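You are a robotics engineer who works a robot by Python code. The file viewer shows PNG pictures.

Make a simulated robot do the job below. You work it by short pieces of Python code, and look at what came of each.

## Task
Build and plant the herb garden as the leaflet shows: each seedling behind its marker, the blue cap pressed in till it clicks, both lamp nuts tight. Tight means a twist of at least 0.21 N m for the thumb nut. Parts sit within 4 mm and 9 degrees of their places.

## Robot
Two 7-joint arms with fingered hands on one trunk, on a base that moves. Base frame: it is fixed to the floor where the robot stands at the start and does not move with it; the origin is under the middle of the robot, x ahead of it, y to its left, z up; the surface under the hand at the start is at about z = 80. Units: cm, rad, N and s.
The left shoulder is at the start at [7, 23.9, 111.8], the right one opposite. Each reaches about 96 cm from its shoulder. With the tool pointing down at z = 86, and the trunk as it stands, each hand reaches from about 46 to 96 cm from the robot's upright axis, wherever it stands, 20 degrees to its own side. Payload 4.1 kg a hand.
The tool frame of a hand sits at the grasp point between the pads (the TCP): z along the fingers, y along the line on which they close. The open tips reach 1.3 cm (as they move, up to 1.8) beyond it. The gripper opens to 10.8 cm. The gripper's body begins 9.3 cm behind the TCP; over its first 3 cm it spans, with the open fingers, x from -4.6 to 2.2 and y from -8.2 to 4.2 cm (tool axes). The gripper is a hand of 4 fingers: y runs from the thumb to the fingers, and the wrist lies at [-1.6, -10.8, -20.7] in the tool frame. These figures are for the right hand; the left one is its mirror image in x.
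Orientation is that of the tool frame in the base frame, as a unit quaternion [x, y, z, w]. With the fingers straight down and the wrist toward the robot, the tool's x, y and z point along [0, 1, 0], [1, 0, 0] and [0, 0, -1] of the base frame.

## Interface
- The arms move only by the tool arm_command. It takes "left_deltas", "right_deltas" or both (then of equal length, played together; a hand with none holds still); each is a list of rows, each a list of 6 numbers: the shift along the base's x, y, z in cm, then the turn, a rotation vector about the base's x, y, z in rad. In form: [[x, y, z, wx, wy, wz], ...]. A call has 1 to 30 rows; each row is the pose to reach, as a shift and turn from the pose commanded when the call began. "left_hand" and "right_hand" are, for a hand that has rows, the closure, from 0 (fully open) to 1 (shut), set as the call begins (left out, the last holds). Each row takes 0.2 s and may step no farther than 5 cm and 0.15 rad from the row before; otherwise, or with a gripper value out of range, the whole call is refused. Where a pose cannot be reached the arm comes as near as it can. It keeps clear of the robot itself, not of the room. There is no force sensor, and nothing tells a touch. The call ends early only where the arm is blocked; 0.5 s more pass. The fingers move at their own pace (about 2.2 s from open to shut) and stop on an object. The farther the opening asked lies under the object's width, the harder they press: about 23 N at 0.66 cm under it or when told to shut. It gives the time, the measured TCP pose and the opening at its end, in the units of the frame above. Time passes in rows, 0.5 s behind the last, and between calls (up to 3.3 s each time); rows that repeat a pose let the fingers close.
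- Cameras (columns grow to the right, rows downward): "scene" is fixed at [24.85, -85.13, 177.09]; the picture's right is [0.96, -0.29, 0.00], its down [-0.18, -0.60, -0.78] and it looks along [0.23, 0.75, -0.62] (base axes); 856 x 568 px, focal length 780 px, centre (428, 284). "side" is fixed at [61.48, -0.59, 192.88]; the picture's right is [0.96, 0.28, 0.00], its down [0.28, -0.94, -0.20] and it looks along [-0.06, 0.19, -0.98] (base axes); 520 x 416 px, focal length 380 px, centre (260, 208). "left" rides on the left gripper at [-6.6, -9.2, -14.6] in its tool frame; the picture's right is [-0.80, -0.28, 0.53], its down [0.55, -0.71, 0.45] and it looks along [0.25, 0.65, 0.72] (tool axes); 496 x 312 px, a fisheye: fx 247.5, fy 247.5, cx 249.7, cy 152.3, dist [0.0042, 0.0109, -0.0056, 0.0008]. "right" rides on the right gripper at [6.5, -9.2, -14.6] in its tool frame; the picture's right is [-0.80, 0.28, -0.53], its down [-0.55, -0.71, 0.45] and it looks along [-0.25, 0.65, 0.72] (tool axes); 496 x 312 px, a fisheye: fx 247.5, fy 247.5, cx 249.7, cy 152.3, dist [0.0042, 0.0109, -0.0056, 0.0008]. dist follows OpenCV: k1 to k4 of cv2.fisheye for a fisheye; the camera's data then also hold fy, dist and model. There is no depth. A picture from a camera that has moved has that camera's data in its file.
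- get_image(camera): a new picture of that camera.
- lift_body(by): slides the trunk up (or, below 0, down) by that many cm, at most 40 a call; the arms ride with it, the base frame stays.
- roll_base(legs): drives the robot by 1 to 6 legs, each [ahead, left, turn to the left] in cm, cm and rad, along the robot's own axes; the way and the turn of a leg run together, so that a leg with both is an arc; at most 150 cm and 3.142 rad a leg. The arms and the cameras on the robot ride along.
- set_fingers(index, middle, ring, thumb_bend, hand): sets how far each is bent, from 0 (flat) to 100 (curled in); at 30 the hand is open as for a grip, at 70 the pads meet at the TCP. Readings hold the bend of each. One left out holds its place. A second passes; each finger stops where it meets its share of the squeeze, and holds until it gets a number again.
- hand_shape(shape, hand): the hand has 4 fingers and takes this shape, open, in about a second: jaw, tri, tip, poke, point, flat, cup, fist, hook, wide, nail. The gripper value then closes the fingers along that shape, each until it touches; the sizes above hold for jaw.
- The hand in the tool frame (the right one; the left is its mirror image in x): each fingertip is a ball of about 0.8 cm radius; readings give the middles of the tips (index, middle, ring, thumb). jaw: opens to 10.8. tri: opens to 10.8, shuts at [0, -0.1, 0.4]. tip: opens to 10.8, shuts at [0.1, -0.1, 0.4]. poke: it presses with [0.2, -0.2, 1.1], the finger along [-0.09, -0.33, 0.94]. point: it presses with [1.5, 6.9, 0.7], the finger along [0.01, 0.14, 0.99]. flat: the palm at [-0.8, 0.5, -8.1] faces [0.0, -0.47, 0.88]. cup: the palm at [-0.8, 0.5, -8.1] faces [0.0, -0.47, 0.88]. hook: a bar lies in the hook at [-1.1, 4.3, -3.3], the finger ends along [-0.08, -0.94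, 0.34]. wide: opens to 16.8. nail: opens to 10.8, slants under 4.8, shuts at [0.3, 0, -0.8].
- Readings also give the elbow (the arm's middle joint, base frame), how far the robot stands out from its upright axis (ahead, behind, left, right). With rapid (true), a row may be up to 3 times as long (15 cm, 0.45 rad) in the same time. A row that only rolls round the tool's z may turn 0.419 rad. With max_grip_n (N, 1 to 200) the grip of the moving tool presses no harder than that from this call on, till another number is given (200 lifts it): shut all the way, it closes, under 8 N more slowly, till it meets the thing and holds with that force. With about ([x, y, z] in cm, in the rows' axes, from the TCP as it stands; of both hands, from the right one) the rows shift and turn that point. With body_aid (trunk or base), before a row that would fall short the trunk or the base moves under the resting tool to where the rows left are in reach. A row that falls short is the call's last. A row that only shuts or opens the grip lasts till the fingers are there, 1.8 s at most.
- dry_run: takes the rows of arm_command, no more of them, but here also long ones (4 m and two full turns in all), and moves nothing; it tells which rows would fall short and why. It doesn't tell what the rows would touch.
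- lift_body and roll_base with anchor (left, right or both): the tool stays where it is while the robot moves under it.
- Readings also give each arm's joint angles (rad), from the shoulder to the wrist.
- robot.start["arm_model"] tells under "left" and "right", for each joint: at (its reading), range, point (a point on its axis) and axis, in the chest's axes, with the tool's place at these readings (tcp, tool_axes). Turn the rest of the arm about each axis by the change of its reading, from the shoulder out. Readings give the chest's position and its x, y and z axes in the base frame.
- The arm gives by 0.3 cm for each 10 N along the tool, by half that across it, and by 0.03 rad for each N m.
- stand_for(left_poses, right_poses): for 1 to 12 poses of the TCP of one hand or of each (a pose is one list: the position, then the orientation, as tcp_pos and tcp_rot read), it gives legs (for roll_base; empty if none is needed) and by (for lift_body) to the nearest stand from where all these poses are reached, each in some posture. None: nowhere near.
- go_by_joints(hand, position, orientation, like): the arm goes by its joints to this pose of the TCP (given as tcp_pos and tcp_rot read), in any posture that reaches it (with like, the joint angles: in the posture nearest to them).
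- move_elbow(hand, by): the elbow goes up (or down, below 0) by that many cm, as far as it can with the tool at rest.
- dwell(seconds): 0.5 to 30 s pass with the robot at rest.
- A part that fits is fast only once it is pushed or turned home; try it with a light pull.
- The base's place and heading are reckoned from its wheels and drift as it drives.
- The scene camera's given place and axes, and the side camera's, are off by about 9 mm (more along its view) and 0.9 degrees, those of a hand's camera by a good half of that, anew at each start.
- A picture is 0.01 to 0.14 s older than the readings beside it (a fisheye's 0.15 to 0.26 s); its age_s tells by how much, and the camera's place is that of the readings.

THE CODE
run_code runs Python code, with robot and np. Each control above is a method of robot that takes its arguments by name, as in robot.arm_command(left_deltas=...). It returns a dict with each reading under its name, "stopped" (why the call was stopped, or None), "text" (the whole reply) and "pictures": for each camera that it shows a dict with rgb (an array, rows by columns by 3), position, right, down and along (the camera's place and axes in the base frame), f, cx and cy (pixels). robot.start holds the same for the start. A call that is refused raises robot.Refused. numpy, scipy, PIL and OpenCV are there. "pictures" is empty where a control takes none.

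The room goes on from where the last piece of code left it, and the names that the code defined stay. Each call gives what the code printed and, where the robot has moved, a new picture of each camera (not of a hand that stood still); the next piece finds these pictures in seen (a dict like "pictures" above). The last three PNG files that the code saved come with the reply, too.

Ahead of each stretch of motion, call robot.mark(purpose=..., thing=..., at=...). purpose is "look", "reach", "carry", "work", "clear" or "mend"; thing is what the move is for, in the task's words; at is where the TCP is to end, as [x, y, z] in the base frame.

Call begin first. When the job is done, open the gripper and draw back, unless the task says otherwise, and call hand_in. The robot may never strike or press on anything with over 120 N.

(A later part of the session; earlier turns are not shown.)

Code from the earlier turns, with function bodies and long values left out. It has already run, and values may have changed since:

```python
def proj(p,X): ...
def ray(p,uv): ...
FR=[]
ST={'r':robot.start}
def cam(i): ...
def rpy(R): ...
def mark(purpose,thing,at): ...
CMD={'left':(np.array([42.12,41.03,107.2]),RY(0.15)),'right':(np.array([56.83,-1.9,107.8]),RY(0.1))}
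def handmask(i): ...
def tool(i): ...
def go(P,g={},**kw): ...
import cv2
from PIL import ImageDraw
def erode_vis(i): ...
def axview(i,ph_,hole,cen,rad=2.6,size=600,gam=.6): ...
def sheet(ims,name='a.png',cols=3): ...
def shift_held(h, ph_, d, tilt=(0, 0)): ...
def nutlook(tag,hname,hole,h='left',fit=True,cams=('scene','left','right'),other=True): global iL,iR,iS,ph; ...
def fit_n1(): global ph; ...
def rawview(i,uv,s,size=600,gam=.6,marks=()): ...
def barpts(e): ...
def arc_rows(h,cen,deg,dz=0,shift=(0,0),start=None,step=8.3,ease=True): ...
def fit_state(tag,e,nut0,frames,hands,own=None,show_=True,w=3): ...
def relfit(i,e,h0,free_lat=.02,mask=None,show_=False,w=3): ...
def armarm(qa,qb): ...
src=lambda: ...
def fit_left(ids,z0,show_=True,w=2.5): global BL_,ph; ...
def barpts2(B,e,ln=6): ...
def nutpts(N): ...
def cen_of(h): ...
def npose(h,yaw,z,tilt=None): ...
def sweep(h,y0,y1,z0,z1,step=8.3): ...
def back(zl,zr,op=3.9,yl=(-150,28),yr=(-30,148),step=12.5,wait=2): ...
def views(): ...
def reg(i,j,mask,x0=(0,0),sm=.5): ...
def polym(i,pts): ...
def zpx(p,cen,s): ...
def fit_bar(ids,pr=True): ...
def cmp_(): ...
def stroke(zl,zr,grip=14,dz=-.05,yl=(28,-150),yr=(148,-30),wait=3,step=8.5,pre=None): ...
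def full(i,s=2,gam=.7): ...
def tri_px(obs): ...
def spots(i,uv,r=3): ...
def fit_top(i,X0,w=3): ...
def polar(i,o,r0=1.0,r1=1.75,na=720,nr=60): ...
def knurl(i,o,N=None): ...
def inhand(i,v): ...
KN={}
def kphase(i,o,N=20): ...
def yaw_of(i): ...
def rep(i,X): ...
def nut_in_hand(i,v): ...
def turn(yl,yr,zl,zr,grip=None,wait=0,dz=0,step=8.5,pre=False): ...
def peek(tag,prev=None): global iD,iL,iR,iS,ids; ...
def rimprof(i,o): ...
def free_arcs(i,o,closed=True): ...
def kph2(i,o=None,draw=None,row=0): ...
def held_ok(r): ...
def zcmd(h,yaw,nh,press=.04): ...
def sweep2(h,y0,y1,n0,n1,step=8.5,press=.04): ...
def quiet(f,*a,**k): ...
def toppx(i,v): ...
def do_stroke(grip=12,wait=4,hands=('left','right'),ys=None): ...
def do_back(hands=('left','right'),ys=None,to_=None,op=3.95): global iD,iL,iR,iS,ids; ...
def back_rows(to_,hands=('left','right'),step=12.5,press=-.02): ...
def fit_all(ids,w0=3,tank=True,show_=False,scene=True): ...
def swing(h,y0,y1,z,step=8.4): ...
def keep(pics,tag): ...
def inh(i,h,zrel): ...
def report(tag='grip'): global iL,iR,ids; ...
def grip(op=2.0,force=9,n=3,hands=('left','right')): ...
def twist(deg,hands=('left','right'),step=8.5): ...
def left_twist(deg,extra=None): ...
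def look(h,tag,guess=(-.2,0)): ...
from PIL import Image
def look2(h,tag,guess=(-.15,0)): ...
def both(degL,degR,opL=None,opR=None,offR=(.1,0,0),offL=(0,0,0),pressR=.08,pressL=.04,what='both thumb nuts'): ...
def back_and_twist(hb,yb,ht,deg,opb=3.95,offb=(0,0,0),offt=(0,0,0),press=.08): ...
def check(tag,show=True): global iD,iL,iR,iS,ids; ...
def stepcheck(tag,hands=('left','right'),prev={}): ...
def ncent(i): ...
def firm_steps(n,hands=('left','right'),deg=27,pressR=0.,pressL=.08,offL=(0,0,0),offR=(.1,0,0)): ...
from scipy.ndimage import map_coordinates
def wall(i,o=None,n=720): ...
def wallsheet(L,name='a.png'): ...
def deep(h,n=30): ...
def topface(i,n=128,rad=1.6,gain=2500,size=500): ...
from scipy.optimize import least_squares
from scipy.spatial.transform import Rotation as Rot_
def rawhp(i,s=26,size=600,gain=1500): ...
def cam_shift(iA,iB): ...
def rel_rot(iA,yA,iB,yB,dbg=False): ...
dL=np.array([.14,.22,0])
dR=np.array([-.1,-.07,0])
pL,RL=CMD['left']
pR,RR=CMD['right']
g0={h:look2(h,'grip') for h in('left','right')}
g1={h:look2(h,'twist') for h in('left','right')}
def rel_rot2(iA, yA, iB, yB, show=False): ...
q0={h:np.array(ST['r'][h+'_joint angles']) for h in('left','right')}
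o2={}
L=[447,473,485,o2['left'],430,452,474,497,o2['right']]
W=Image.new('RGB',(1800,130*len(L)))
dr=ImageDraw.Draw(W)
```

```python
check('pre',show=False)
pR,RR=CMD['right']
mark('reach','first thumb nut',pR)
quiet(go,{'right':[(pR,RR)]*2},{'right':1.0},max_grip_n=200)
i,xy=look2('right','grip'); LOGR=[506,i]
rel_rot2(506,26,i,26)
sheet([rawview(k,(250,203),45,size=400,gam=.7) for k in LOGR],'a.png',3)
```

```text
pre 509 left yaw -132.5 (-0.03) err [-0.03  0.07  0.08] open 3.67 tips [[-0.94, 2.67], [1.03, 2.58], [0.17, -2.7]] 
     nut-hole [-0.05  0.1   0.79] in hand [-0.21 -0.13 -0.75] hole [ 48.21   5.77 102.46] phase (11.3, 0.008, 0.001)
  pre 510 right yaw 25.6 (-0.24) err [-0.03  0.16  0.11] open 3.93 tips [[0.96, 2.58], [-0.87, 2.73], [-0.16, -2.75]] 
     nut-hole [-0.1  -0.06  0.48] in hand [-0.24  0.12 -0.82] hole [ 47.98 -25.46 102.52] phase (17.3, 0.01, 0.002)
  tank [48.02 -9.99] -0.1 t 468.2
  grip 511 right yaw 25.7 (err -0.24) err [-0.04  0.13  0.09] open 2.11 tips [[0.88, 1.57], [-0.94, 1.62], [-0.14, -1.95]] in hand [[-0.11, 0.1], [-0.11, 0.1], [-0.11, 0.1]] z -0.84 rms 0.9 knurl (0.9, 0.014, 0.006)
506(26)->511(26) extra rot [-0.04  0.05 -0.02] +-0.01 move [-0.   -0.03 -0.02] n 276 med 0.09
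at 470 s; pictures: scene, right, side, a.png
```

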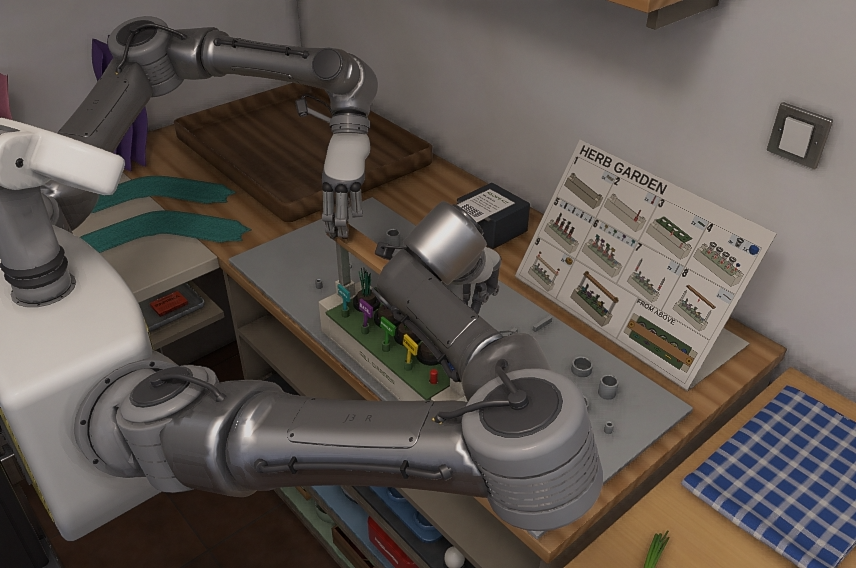

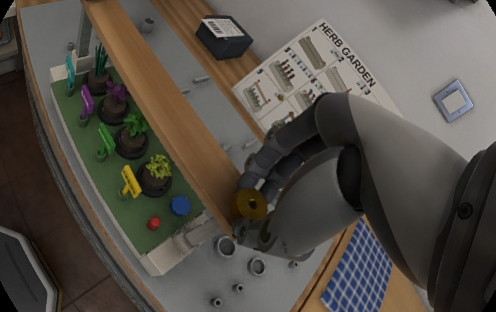

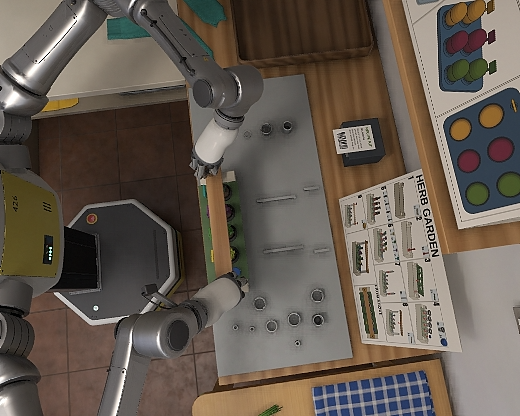

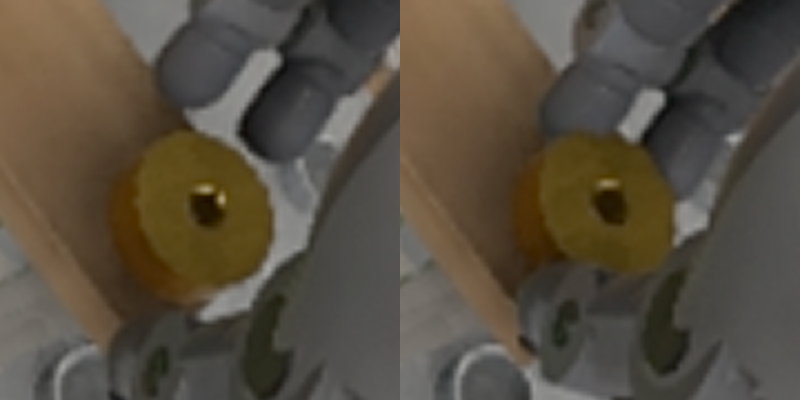

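```python
offR=np.array([.1,0,0])+dR+[-.03,.07,0]; yp=26; jp=LOGR[-1]; lag=0
for k in range(4):
    both(None,13,pressR=.06,offR=offR,what='first thumb nut (tighten)')
    i,xy=look2('right','nip'); LOGR.append(i)
    z=rel_rot2(jp,yp,i,yp-13); lag+=np.degrees(z[2]); yp-=13; jp=i; print('   lag %.2f'%lag)
    t=np.array(ST['r']['right_fingertips'])
    if abs(xy[1]-.07)>.15 or abs(xy[0]+.1)>.2 or lag>1.0 or abs(t[0,1]-t[1,1])>.33: print('stop'); break
sheet([rawview(k,(250,203),45,size=360,gam=.7) for k in LOGR[1:]],'a.png',5)
W=Image.new('RGB',(1800,130*len(LOGR))); dr=ImageDraw.Draw(W)
for r_,k in enumerate(LOGR): kph2(k,draw=(W,dr),row=r_)
W.save('b.png')
```

```text
nip 512 right yaw 12.8 (err -0.23) err [-0.07  0.11  0.11] open 1.87 tips [[1.03, 1.54], [-0.91, 1.6], [-0.14, -1.95]] in hand [[-0.12, 0.12], [-0.12, 0.13], [-0.12, 0.13]] z -0.84 rms 1.4 knurl (7.1, 0.009, 0.006)
511(26)->512(13) extra rot [ 0.15  0.07 -0.  ] +-0.05 move [0.09 0.92 0.09] n 147 med 0.10
   lag -0.00
  nip 513 right yaw 0.1 (err 0.18) err [-0.06  0.11  0.11] open 1.87 tips [[1.03, 1.54], [-0.91, 1.6], [-0.1, -1.99]] in hand [[-0.05, 0.1], [-0.06, 0.09], [-0.05, 0.1]] z -0.91 rms 1.0 knurl (14.6, 0.016, 0.004)
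512(13)->513(0) extra rot [-0.02 -0.18  0.43] +-0.07 move [0.56 0.87 0.05] n 118 med 0.10
   lag 0.42
  nip 514 right yaw -13.1 (err -0.13) err [-0.05  0.14  0.15] open 1.85 tips [[0.89, 1.6], [-0.91, 1.6], [-0.1, -1.99]] in hand [[-0.05, 0.08], [-0.06, 0.06], [-0.05, 0.08]] z -0.96 rms 1.3 knurl (1.4, 0.012, 0.004)
513(0)->514(-13) extra rot [ 0.15  0.23 -0.31] +-0.06 move [0.44 0.48 0.01] n 95 med 0.10
   lag 0.12
  nip 515 right yaw -25.9 (err 0.06) err [-0.04  0.04  0.14] open 1.84 tips [[0.89, 1.6], [-0.91, 1.6], [-0.1, -1.99]] in hand [[-0.06, 0.05], [-0.08, 0.05], [-0.07, 0.04]] z -0.97 rms 1.3 knurl (6.2, 0.008, 0.005)
514(-13)->515(-26) extra rot [-0.26  0.11  0.63] +-0.06 move [0.24 0.23 0.01] n 107 med 0.11
   lag 0.74
at 475 s; pictures: scene, right, side, a.png, b.png
```

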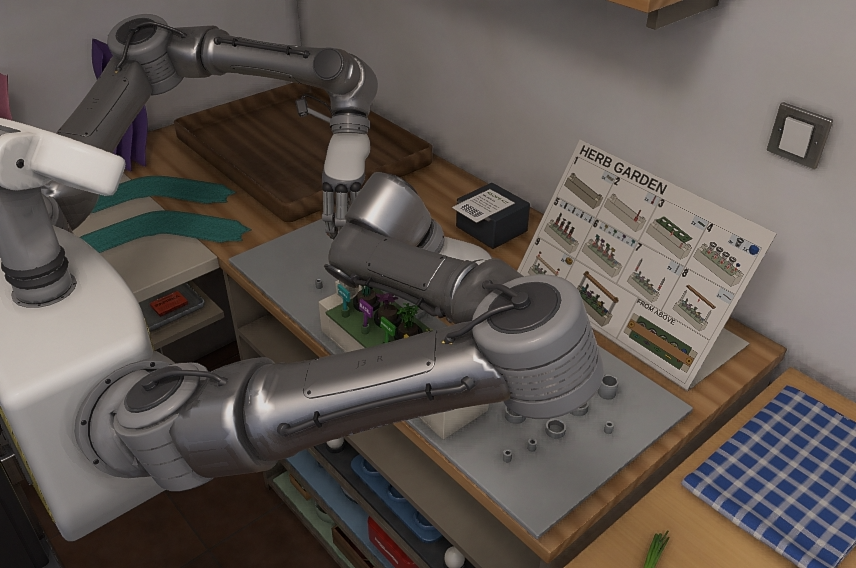

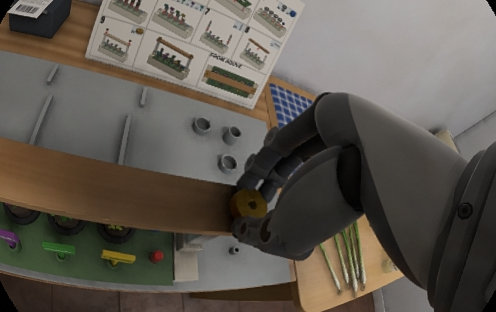

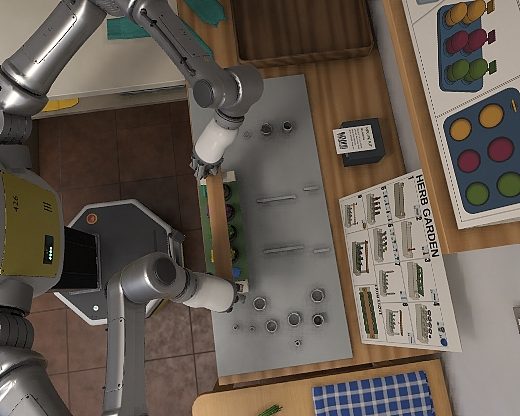

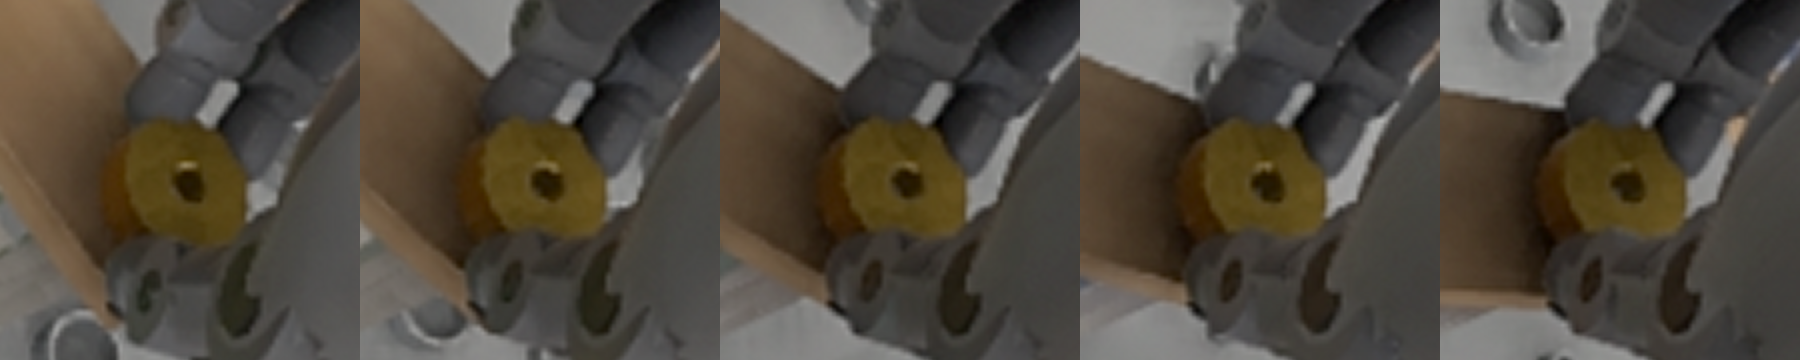

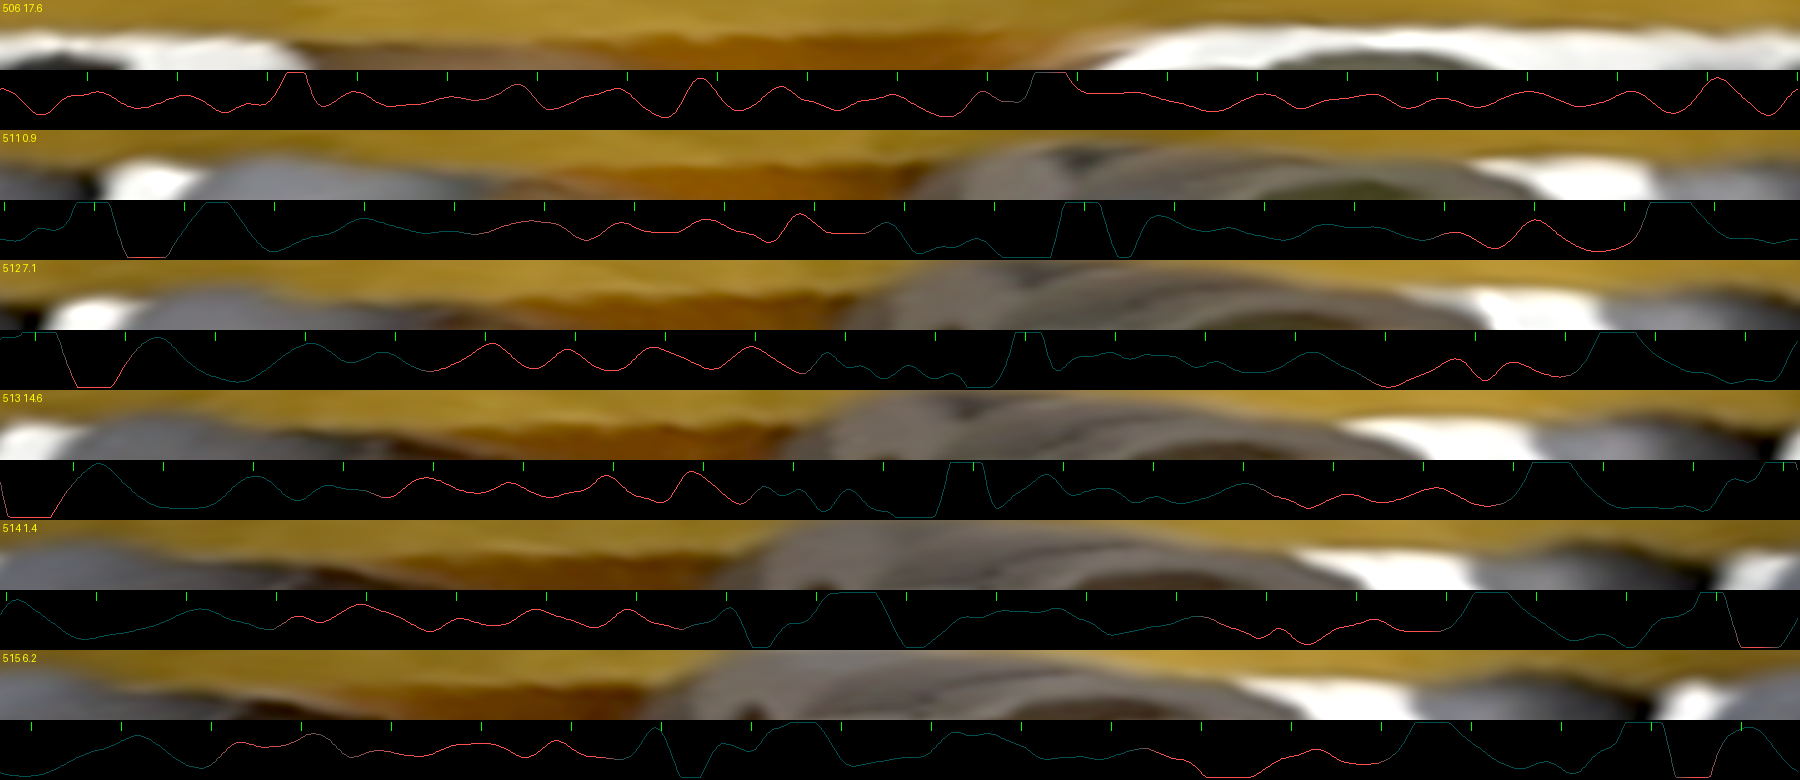

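```python
mark('reach','first thumb nut (new grip)',npose('right',130,104)[0])
quiet(go,{'right':[CMD['right']]},{'right':1-3.95/10.8})
i,xy=look2('right','open',guess=(-.3,0)); rel_rot2(i,-26,515,-26)
Pr=[(p+[.05,0,0],R) for p,R in sweep2('right',-26,130,.45,.45,step=12.5,press=-.1)]
quiet(go,{'right':Pr},rapid=True)
print(ST['r'].get('stopped'))
check('rb2')
```

```text
open 516 right yaw -26.0 (err -0.10) err [-0.06  0.07  0.11] open 4.11 tips [[0.9, 2.75], [-0.92, 2.66], [-0.07, -2.7]] in hand [[-0.15, 0.03], [-0.15, 0.03], [-0.15, 0.03]] z -0.94 rms 1.1 knurl (5.5, 0.009, 0.002)
516(-26)->515(-26) extra rot [0.18 0.02 0.35] +-0.02 move [-0.01 -0.15 -0.01] n 274 med 0.11
None
  rb2 519 left yaw -132.7 (-0.14) err [-0.03  0.11  0.09] open 3.77 tips [[-0.94, 2.67], [1.01, 2.71], [0.19, -2.57]] 
     nut-hole [ 0.07 -0.11  0.5 ] in hand [-0.09  0.   -0.91] hole [ 48.17   5.83 102.51] phase (12.8, 0.009, 0.002)
  rb2 520 right yaw 129.8 (0.01) err [0.1  0.17 0.1 ] open 4.11 tips [[0.9, 2.75], [-0.92, 2.66], [-0.07, -2.7]] 
     nut-hole [-0.08 -0.06  0.48] in hand [-0.11  0.13 -1.06] hole [ 48.07 -25.4  102.54] phase (8.1, 0.012, 0.003)
  tank [48.   -9.97] -0.5 t 480.8
at 481 s; pictures: scene, right, side, a.png
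```

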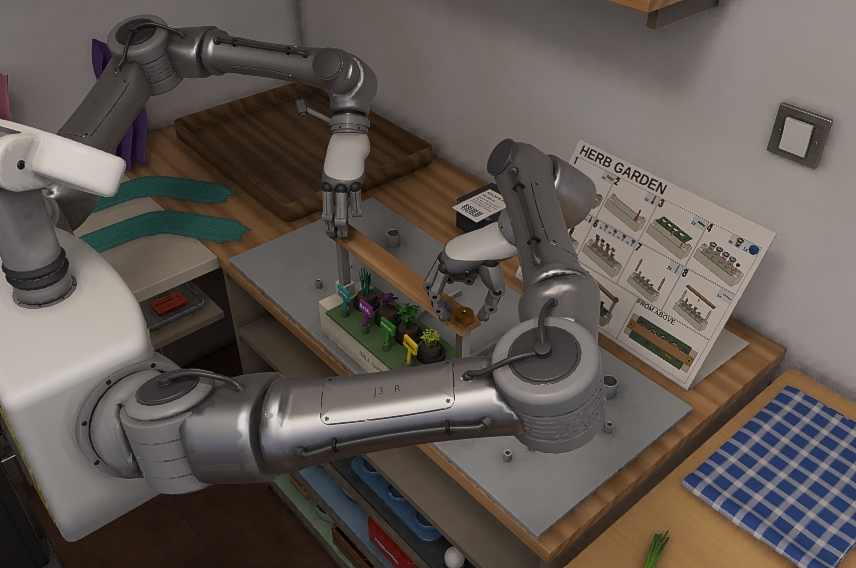

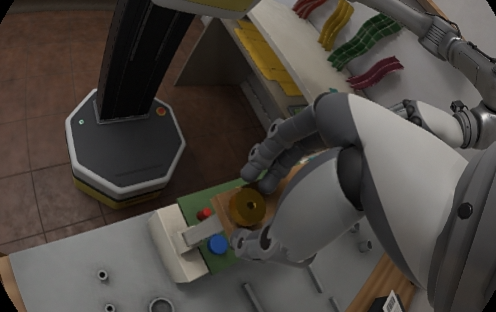

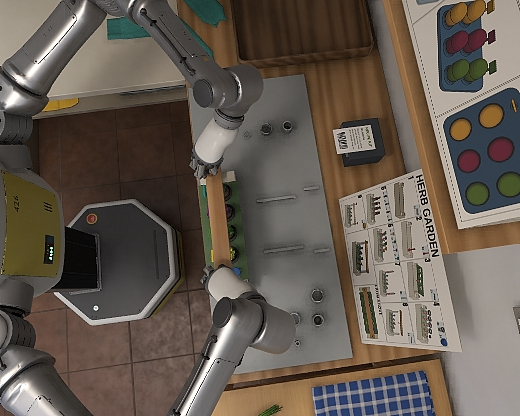

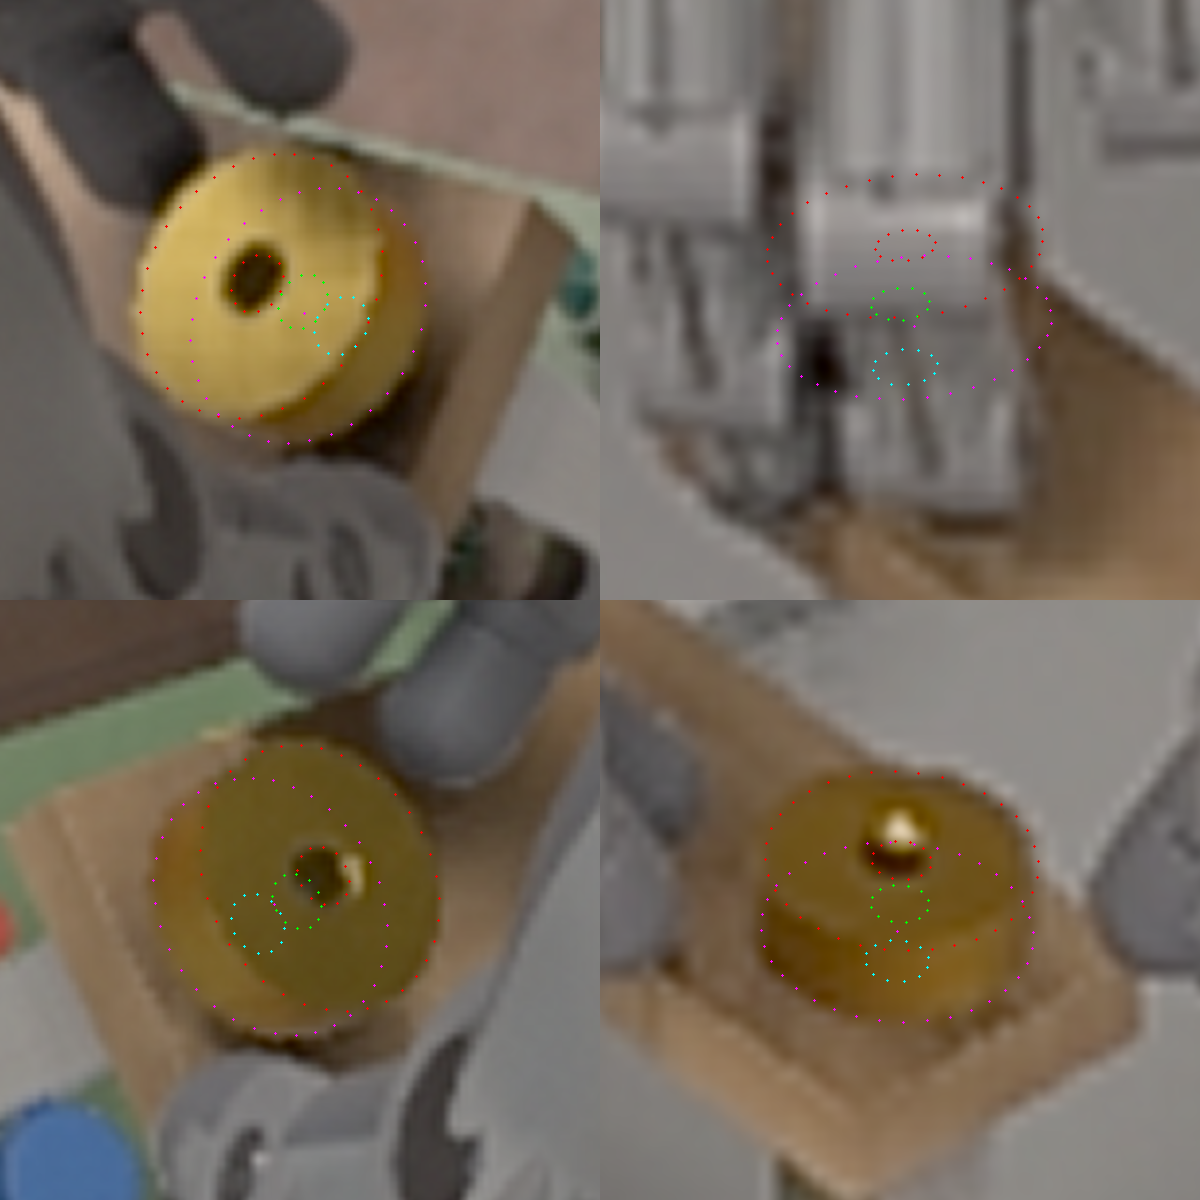

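```python
offR=np.array([0,-.03,0])
p,R=npose('right',130,zcmd('right',130,.45,-.08))
mark('reach','first thumb nut',p)
quiet(go,{'right':[(p+offR,R)]*2},{'right':1-1.4/10.8},max_grip_n=200)
i,b0=look2('right','grip'); LOGR=[520,i]
def run_right(n,deg,b0,press=-.08,off=offR):
    global lag
    for k in range(n):
        yp=round(float(rpy(CMD['right'][1])[2]),2); jp=LOGR[-1]
        both(None,deg,pressR=press,offR=off,what='first thumb nut (tighten)')
        i,xy=look2('right','nip'); LOGR.append(i)
        try: z=rel_rot2(jp,yp,i,yp-deg); lag+=np.degrees(z[2]); print('   lag %.2f'%lag)
        except Exception as e: print(e)
        t=np.array(ST['r']['right_fingertips'])
        if abs(xy[1]-b0[1])>.15 or abs(xy[0]-b0[0])>.22 or lag>1.15 or abs(t[0,1]-t[1,1])>.33: print('stop'); break
    L=LOGR[-6:]
    sheet([rawview(k,(250,203),45,size=300,gam=.7) for k in L],'a.png',6)
    W=Image.new('RGB',(1800,130*len(L))); dr=ImageDraw.Draw(W)
    for r_,k in enumerate(L): kph2(k,draw=(W,dr),row=r_)
    W.save('b.png')
lag=0
run_right(4,23,b0)
```

```text
grip 521 right yaw 129.8 (err -0.24) err [0.12 0.15 0.15] open 1.96 tips [[1.04, 1.71], [-1.2, 1.58], [-0.08, -1.75]] in hand [[-0.05, 0.12], [-0.05, 0.12], [-0.05, 0.12]] z -1.00 rms 0.7 knurl (6.3, 0.011, 0.004)
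  nip 522 right yaw 107.0 (err -0.04) err [0.14 0.11 0.1 ] open 1.92 tips [[0.94, 1.52], [-1.0, 1.61], [-0.19, -1.91]] in hand [[-0.08, 0.03], [-0.08, 0.03], [-0.08, 0.03]] z -1.03 rms 0.8 knurl (10.5, 0.002, 0.004)
521(130)->522(107) extra rot [-0.01  0.09  0.63] +-0.07 move [-1.19  0.08 -0.02] n 63 med 0.10
   lag 0.63
  nip 523 right yaw 84.1 (err 0.07) err [-0.05  0.12  0.13] open 1.96 tips [[0.94, 1.48], [-1.0, 1.61], [-0.06, -1.99]] in hand [[-0.11, -0.02], [-0.13, -0.03], [-0.11, -0.02]] z -1.03 rms 1.4 knurl (10.7, 0.007, 0.005)
522(107)->523(84) extra rot [ 0.04 -0.06 -0.04] +-0.06 move [-0.15  0.08  0.09] n 73 med 0.19
   lag 0.59
  nip 524 right yaw 61.2 (err 0.18) err [0.01 0.16 0.06] open 1.92 tips [[0.98, 1.41], [-0.84, 1.59], [-0.12, -1.91]] in hand [[-0.17, -0.05], [-0.17, -0.05], [-0.17, -0.04]] z -1.01 rms 0.8 knurl (11.3, 0.013, 0.006)
523(84)->524(61) extra rot [-0.37  0.1   0.23] +-0.07 move [-0.39  0.81 -0.11] n 55 med 0.13
   lag 0.82
stop
at 486 s; pictures: scene, right, side, a.png, b.png
```

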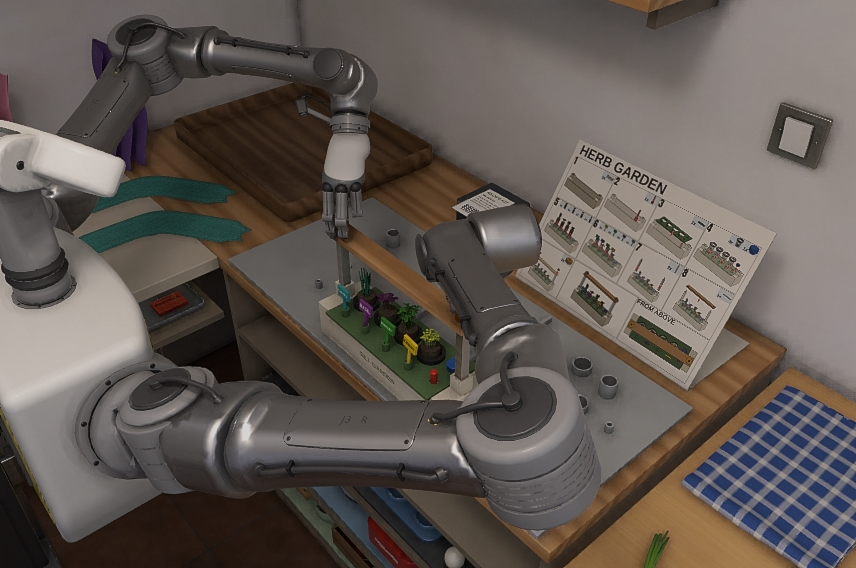

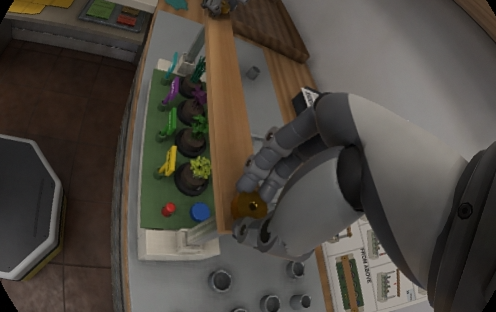

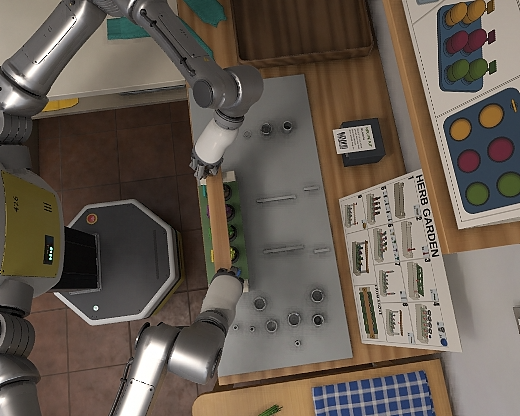

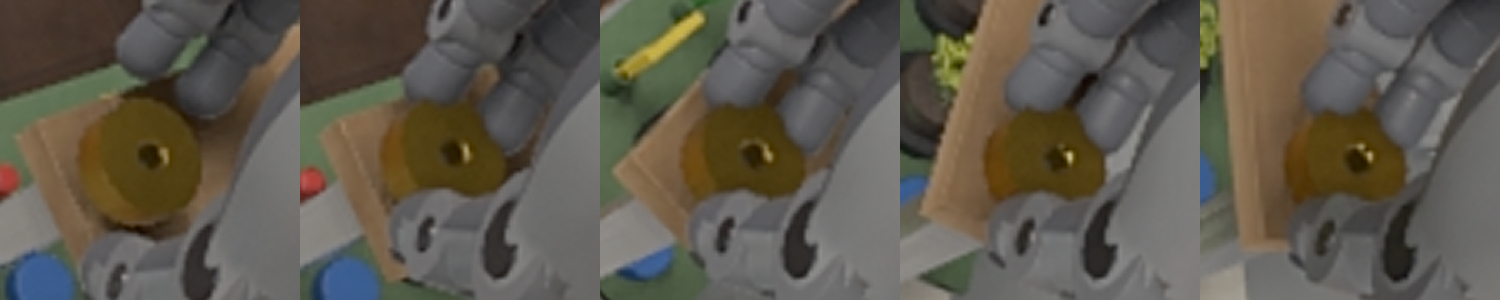

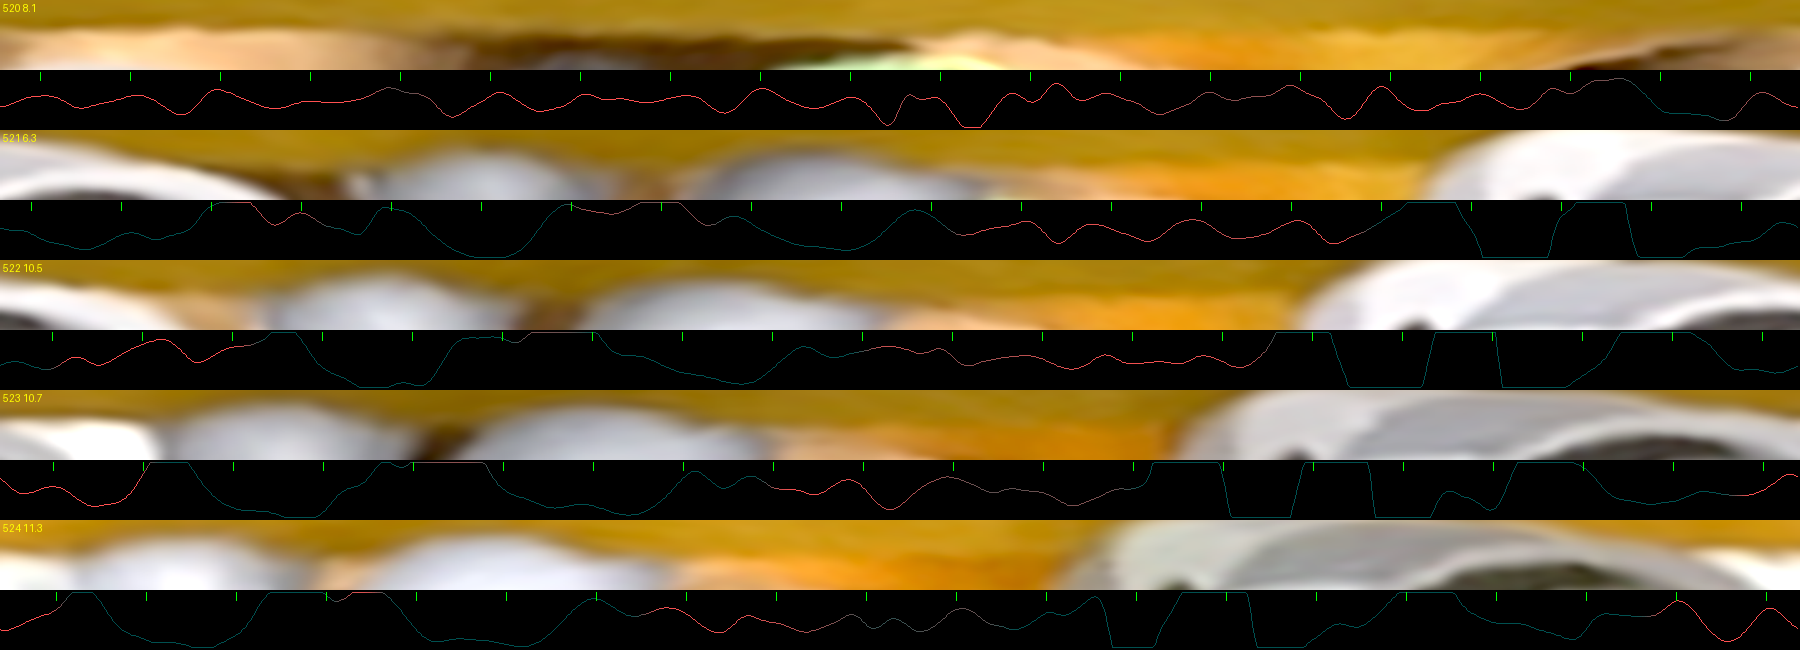

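```python
rel_rot2(439,61,524,61); rel_rot2(491,62,524,61); rel_rot2(487,88,523,84); rel_rot2(462,86,523,84)
mark('clear','first thumb nut',CMD['right'][0])
quiet(go,{'right':[CMD['right']]},{'right':1-3.95/10.8})
i,xy=look2('right','open',guess=(-.3,0)); rel_rot2(i,61,524,61)
L=[506,516,520,i]
W=Image.new('RGB',(1800,130*len(L))); dr=ImageDraw.Draw(W)
for r_,k in enumerate(L): kph2(k,draw=(W,dr),row=r_)
W.save('b.png')
```

```text
439(61)->524(61) extra rot [-0.25 -0.24  0.46] +-0.01 move [-0.08  0.01  0.13] n 205 med 0.19
491(62)->524(61) extra rot [-0.07 -0.39  0.17] +-0.03 move [-0.18  0.05  0.18] n 212 med 0.14
487(88)->523(84) extra rot [ 0.16 -0.02  0.34] +-0.04 move [-0.24 -0.03  0.16] n 168 med 0.13
462(86)->523(84) extra rot [ 0.35 -0.3   0.09] +-0.02 move [-0.24 -0.09  0.04] n 168 med 0.10
  open 525 right yaw 60.8 (err -0.27) err [0.06 0.17 0.07] open 4.17 tips [[0.96, 2.72], [-0.96, 2.8], [-0.18, -2.79]] in hand [[-0.24, 0.0], [-0.24, 0.0], [-0.24, 0.0]] z -0.98 rms 0.8 knurl (12.5, 0.013, 0.004)
525(61)->524(61) extra rot [-0.   -0.06  0.63] +-0.01 move [-0.   -0.07 -0.04] n 243 med 0.14
at 488 s; pictures: scene, right, side, b.png
```

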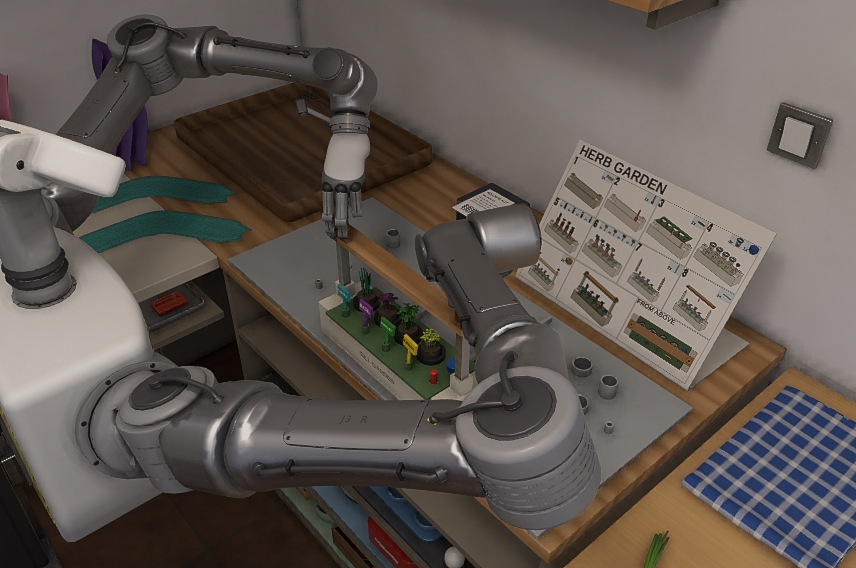

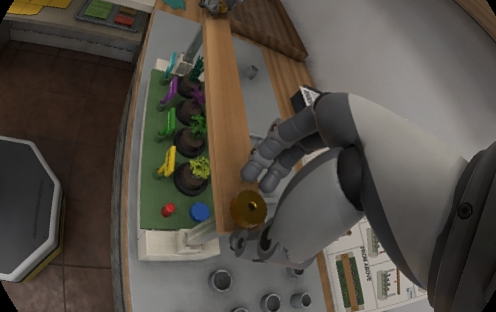

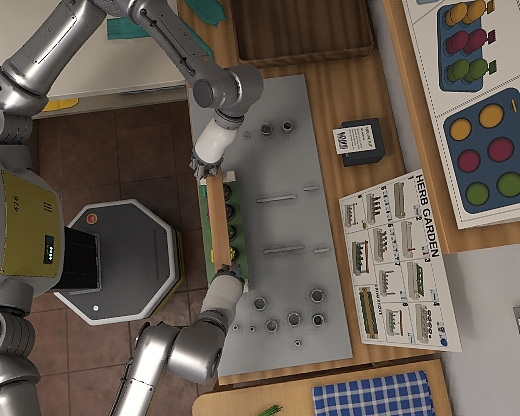

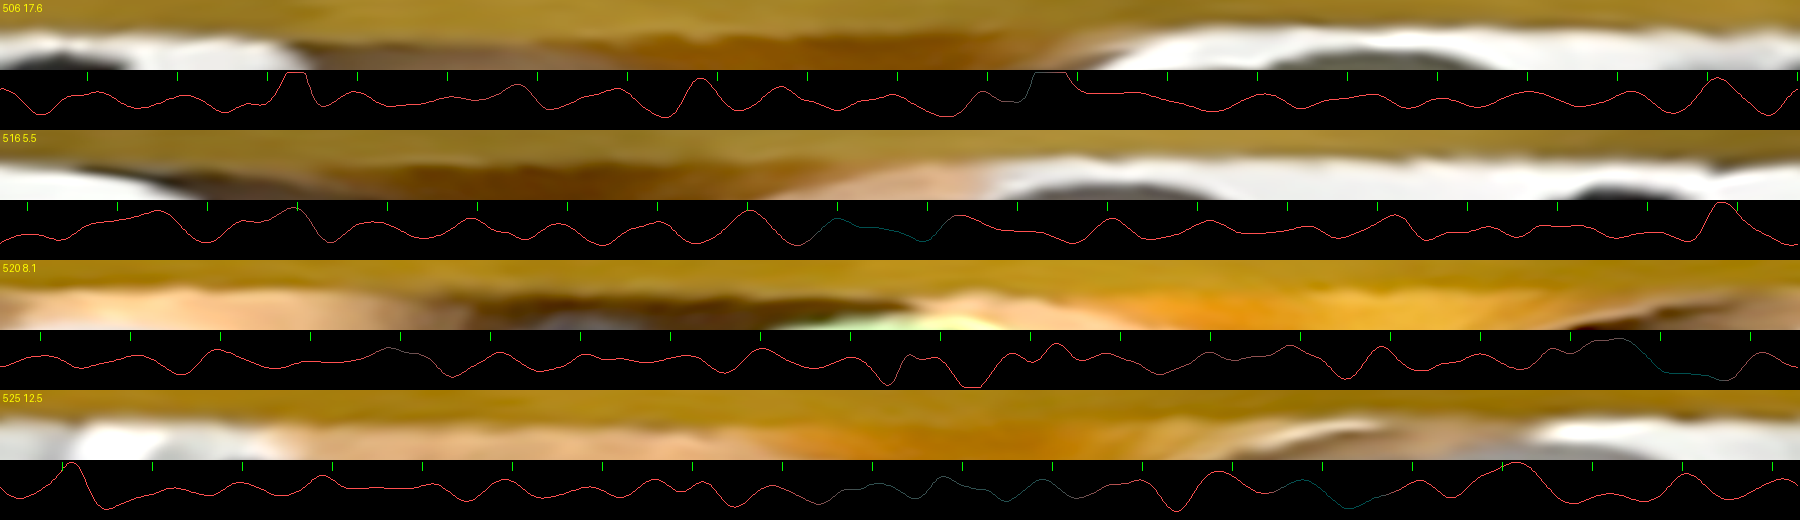

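```python
def nip(deg,off,press=-.06):
    y0=round(float(rpy(CMD['right'][1])[2]),2)
    p,R=npose('right',y0,zcmd('right',y0,.45,press))
    mark('reach','first thumb nut',p)
    quiet(go,{'right':[(p+off,R)]*2},{'right':1.0},max_grip_n=200)
    i0,b0=look2('right','grip')
    both(None,deg,pressR=press,offR=off,what='first thumb nut (check that it is tight)')
    i1,b1=look2('right','nip'); rel_rot2(i0,y0,i1,y0-deg)
    return i0,i1,y0-deg
i0,i1,y1=nip(13,np.array([-.03,-.08,0]))
L=[525,i0,i1]
W=Image.new('RGB',(1800,130*len(L))); dr=ImageDraw.Draw(W)
for r_,k in enumerate(L): kph2(k,draw=(W,dr),row=r_)
W.save('b.png'); sheet([rawview(k,(250,203),45,size=400,gam=.7) for k in L],'a.png',3)
```

```text
grip 526 right yaw 60.8 (err -0.27) err [0.07 0.15 0.08] open 1.72 tips [[1.02, 1.54], [-0.92, 1.57], [-0.13, -1.83]] in hand [[-0.19, 0.04], [-0.19, 0.04], [0.34, 0.06]] z -0.97 rms 0.8 knurl (12.2, 0.012, 0.007)
  nip 527 right yaw 48.1 (err 0.17) err [0.05 0.16 0.11] open 1.62 tips [[1.02, 1.54], [-0.92, 1.57], [-0.13, -1.83]] in hand [[-0.18, 0.01], [-0.18, 0.01], [-0.18, 0.02]] z -1.01 rms 0.8 knurl (4.9, 0.011, 0.011)
526(61)->527(48) extra rot [ 0.08 -0.07  0.4 ] +-0.06 move [-0.16  0.61  0.02] n 94 med 0.15
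at 491 s; pictures: scene, right, side, b.png, a.png
```

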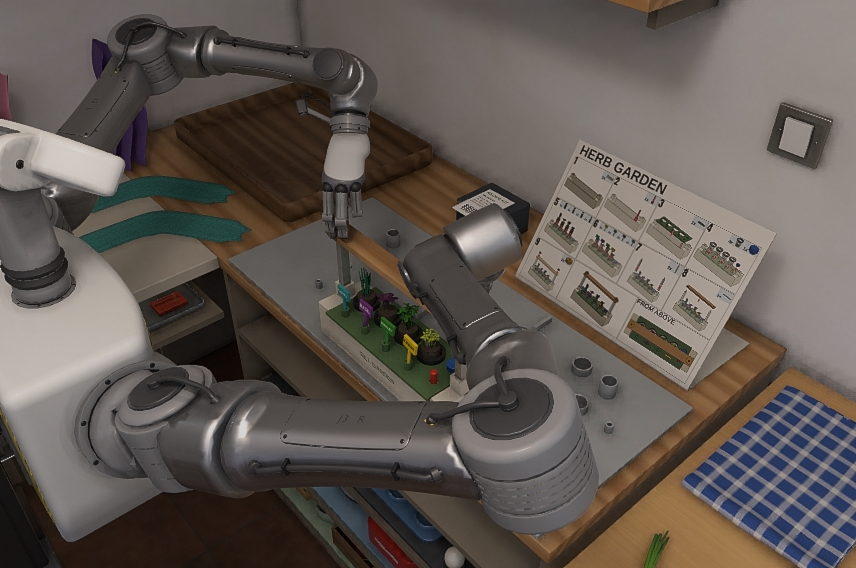

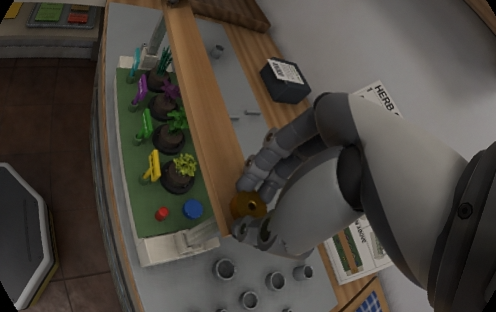

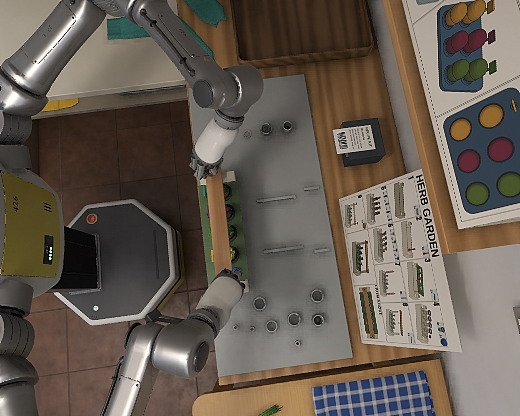

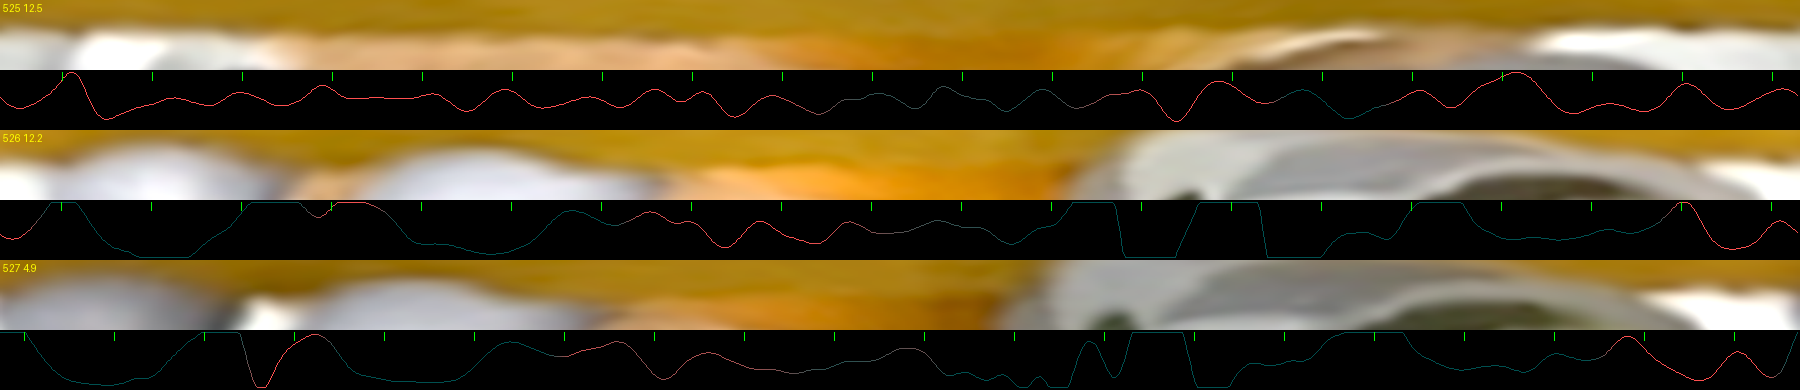

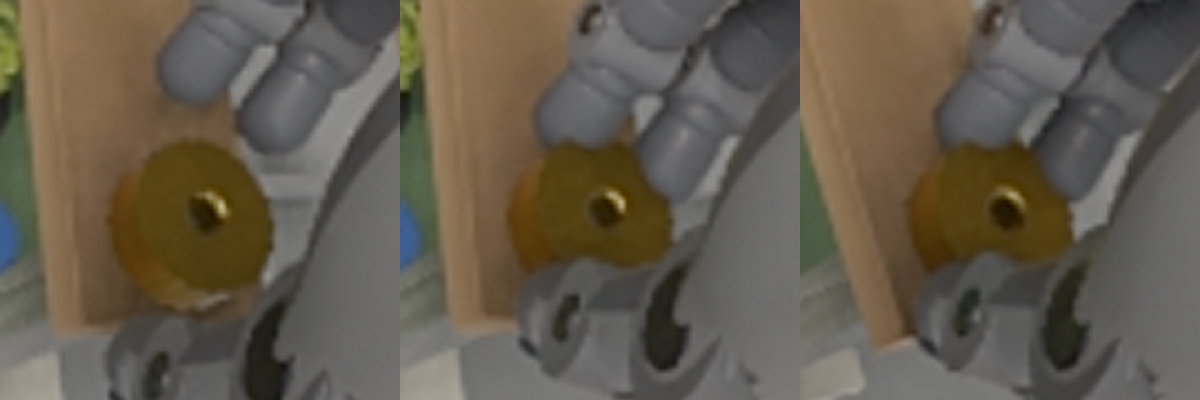

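```python
S=[i for i in sorted(FR) if i>340 and FR[i]['cam']=='scene'] if isinstance(FR,dict) else [i for i in range(340,len(FR)) if FR[i]['cam']=='scene']
print([(i,FR[i]['tag']) for i in S])
def crop(i,uv,s=16,size=288):
    return rawview(i,uv,s,size=size,gam=.7)
for nm,uv in(('a.png',(464,315)),('b.png',(341,226))):
    ims=[]
    for i in S[-24:]:
        im=crop(i,uv); ImageDraw.Draw(im).text((3,3),'%d %s'%(i,FR[i]['tag']),fill=(255,255,0)); ims.append(im)
    sheet(ims,nm,6)
```

```text
[(343, 'stroke2'), (347, 'back2'), (351, 'pull2'), (357, 'back3'), (361, 'after_mishap'), (365, 'mend1'), (369, 'regrip'), (373, 't27'), (377, 't90'), (381, 't171'), (385, 'back4'), (391, 'back'), (397, 'mishap2'), (401, 'mend2'), (405, 'mend3'), (409, 'regrip2'), (417, 't60'), (422, 'lowview'), (425, 'resume'), (434, 'firm'), (445, 'lb'), (449, 'rb'), (455, 's1b'), (467, 'stall'), (471, 'open'), (507, 'pre'), (517, 'rb2')]
at 491 s; pictures: a.png, b.png
```

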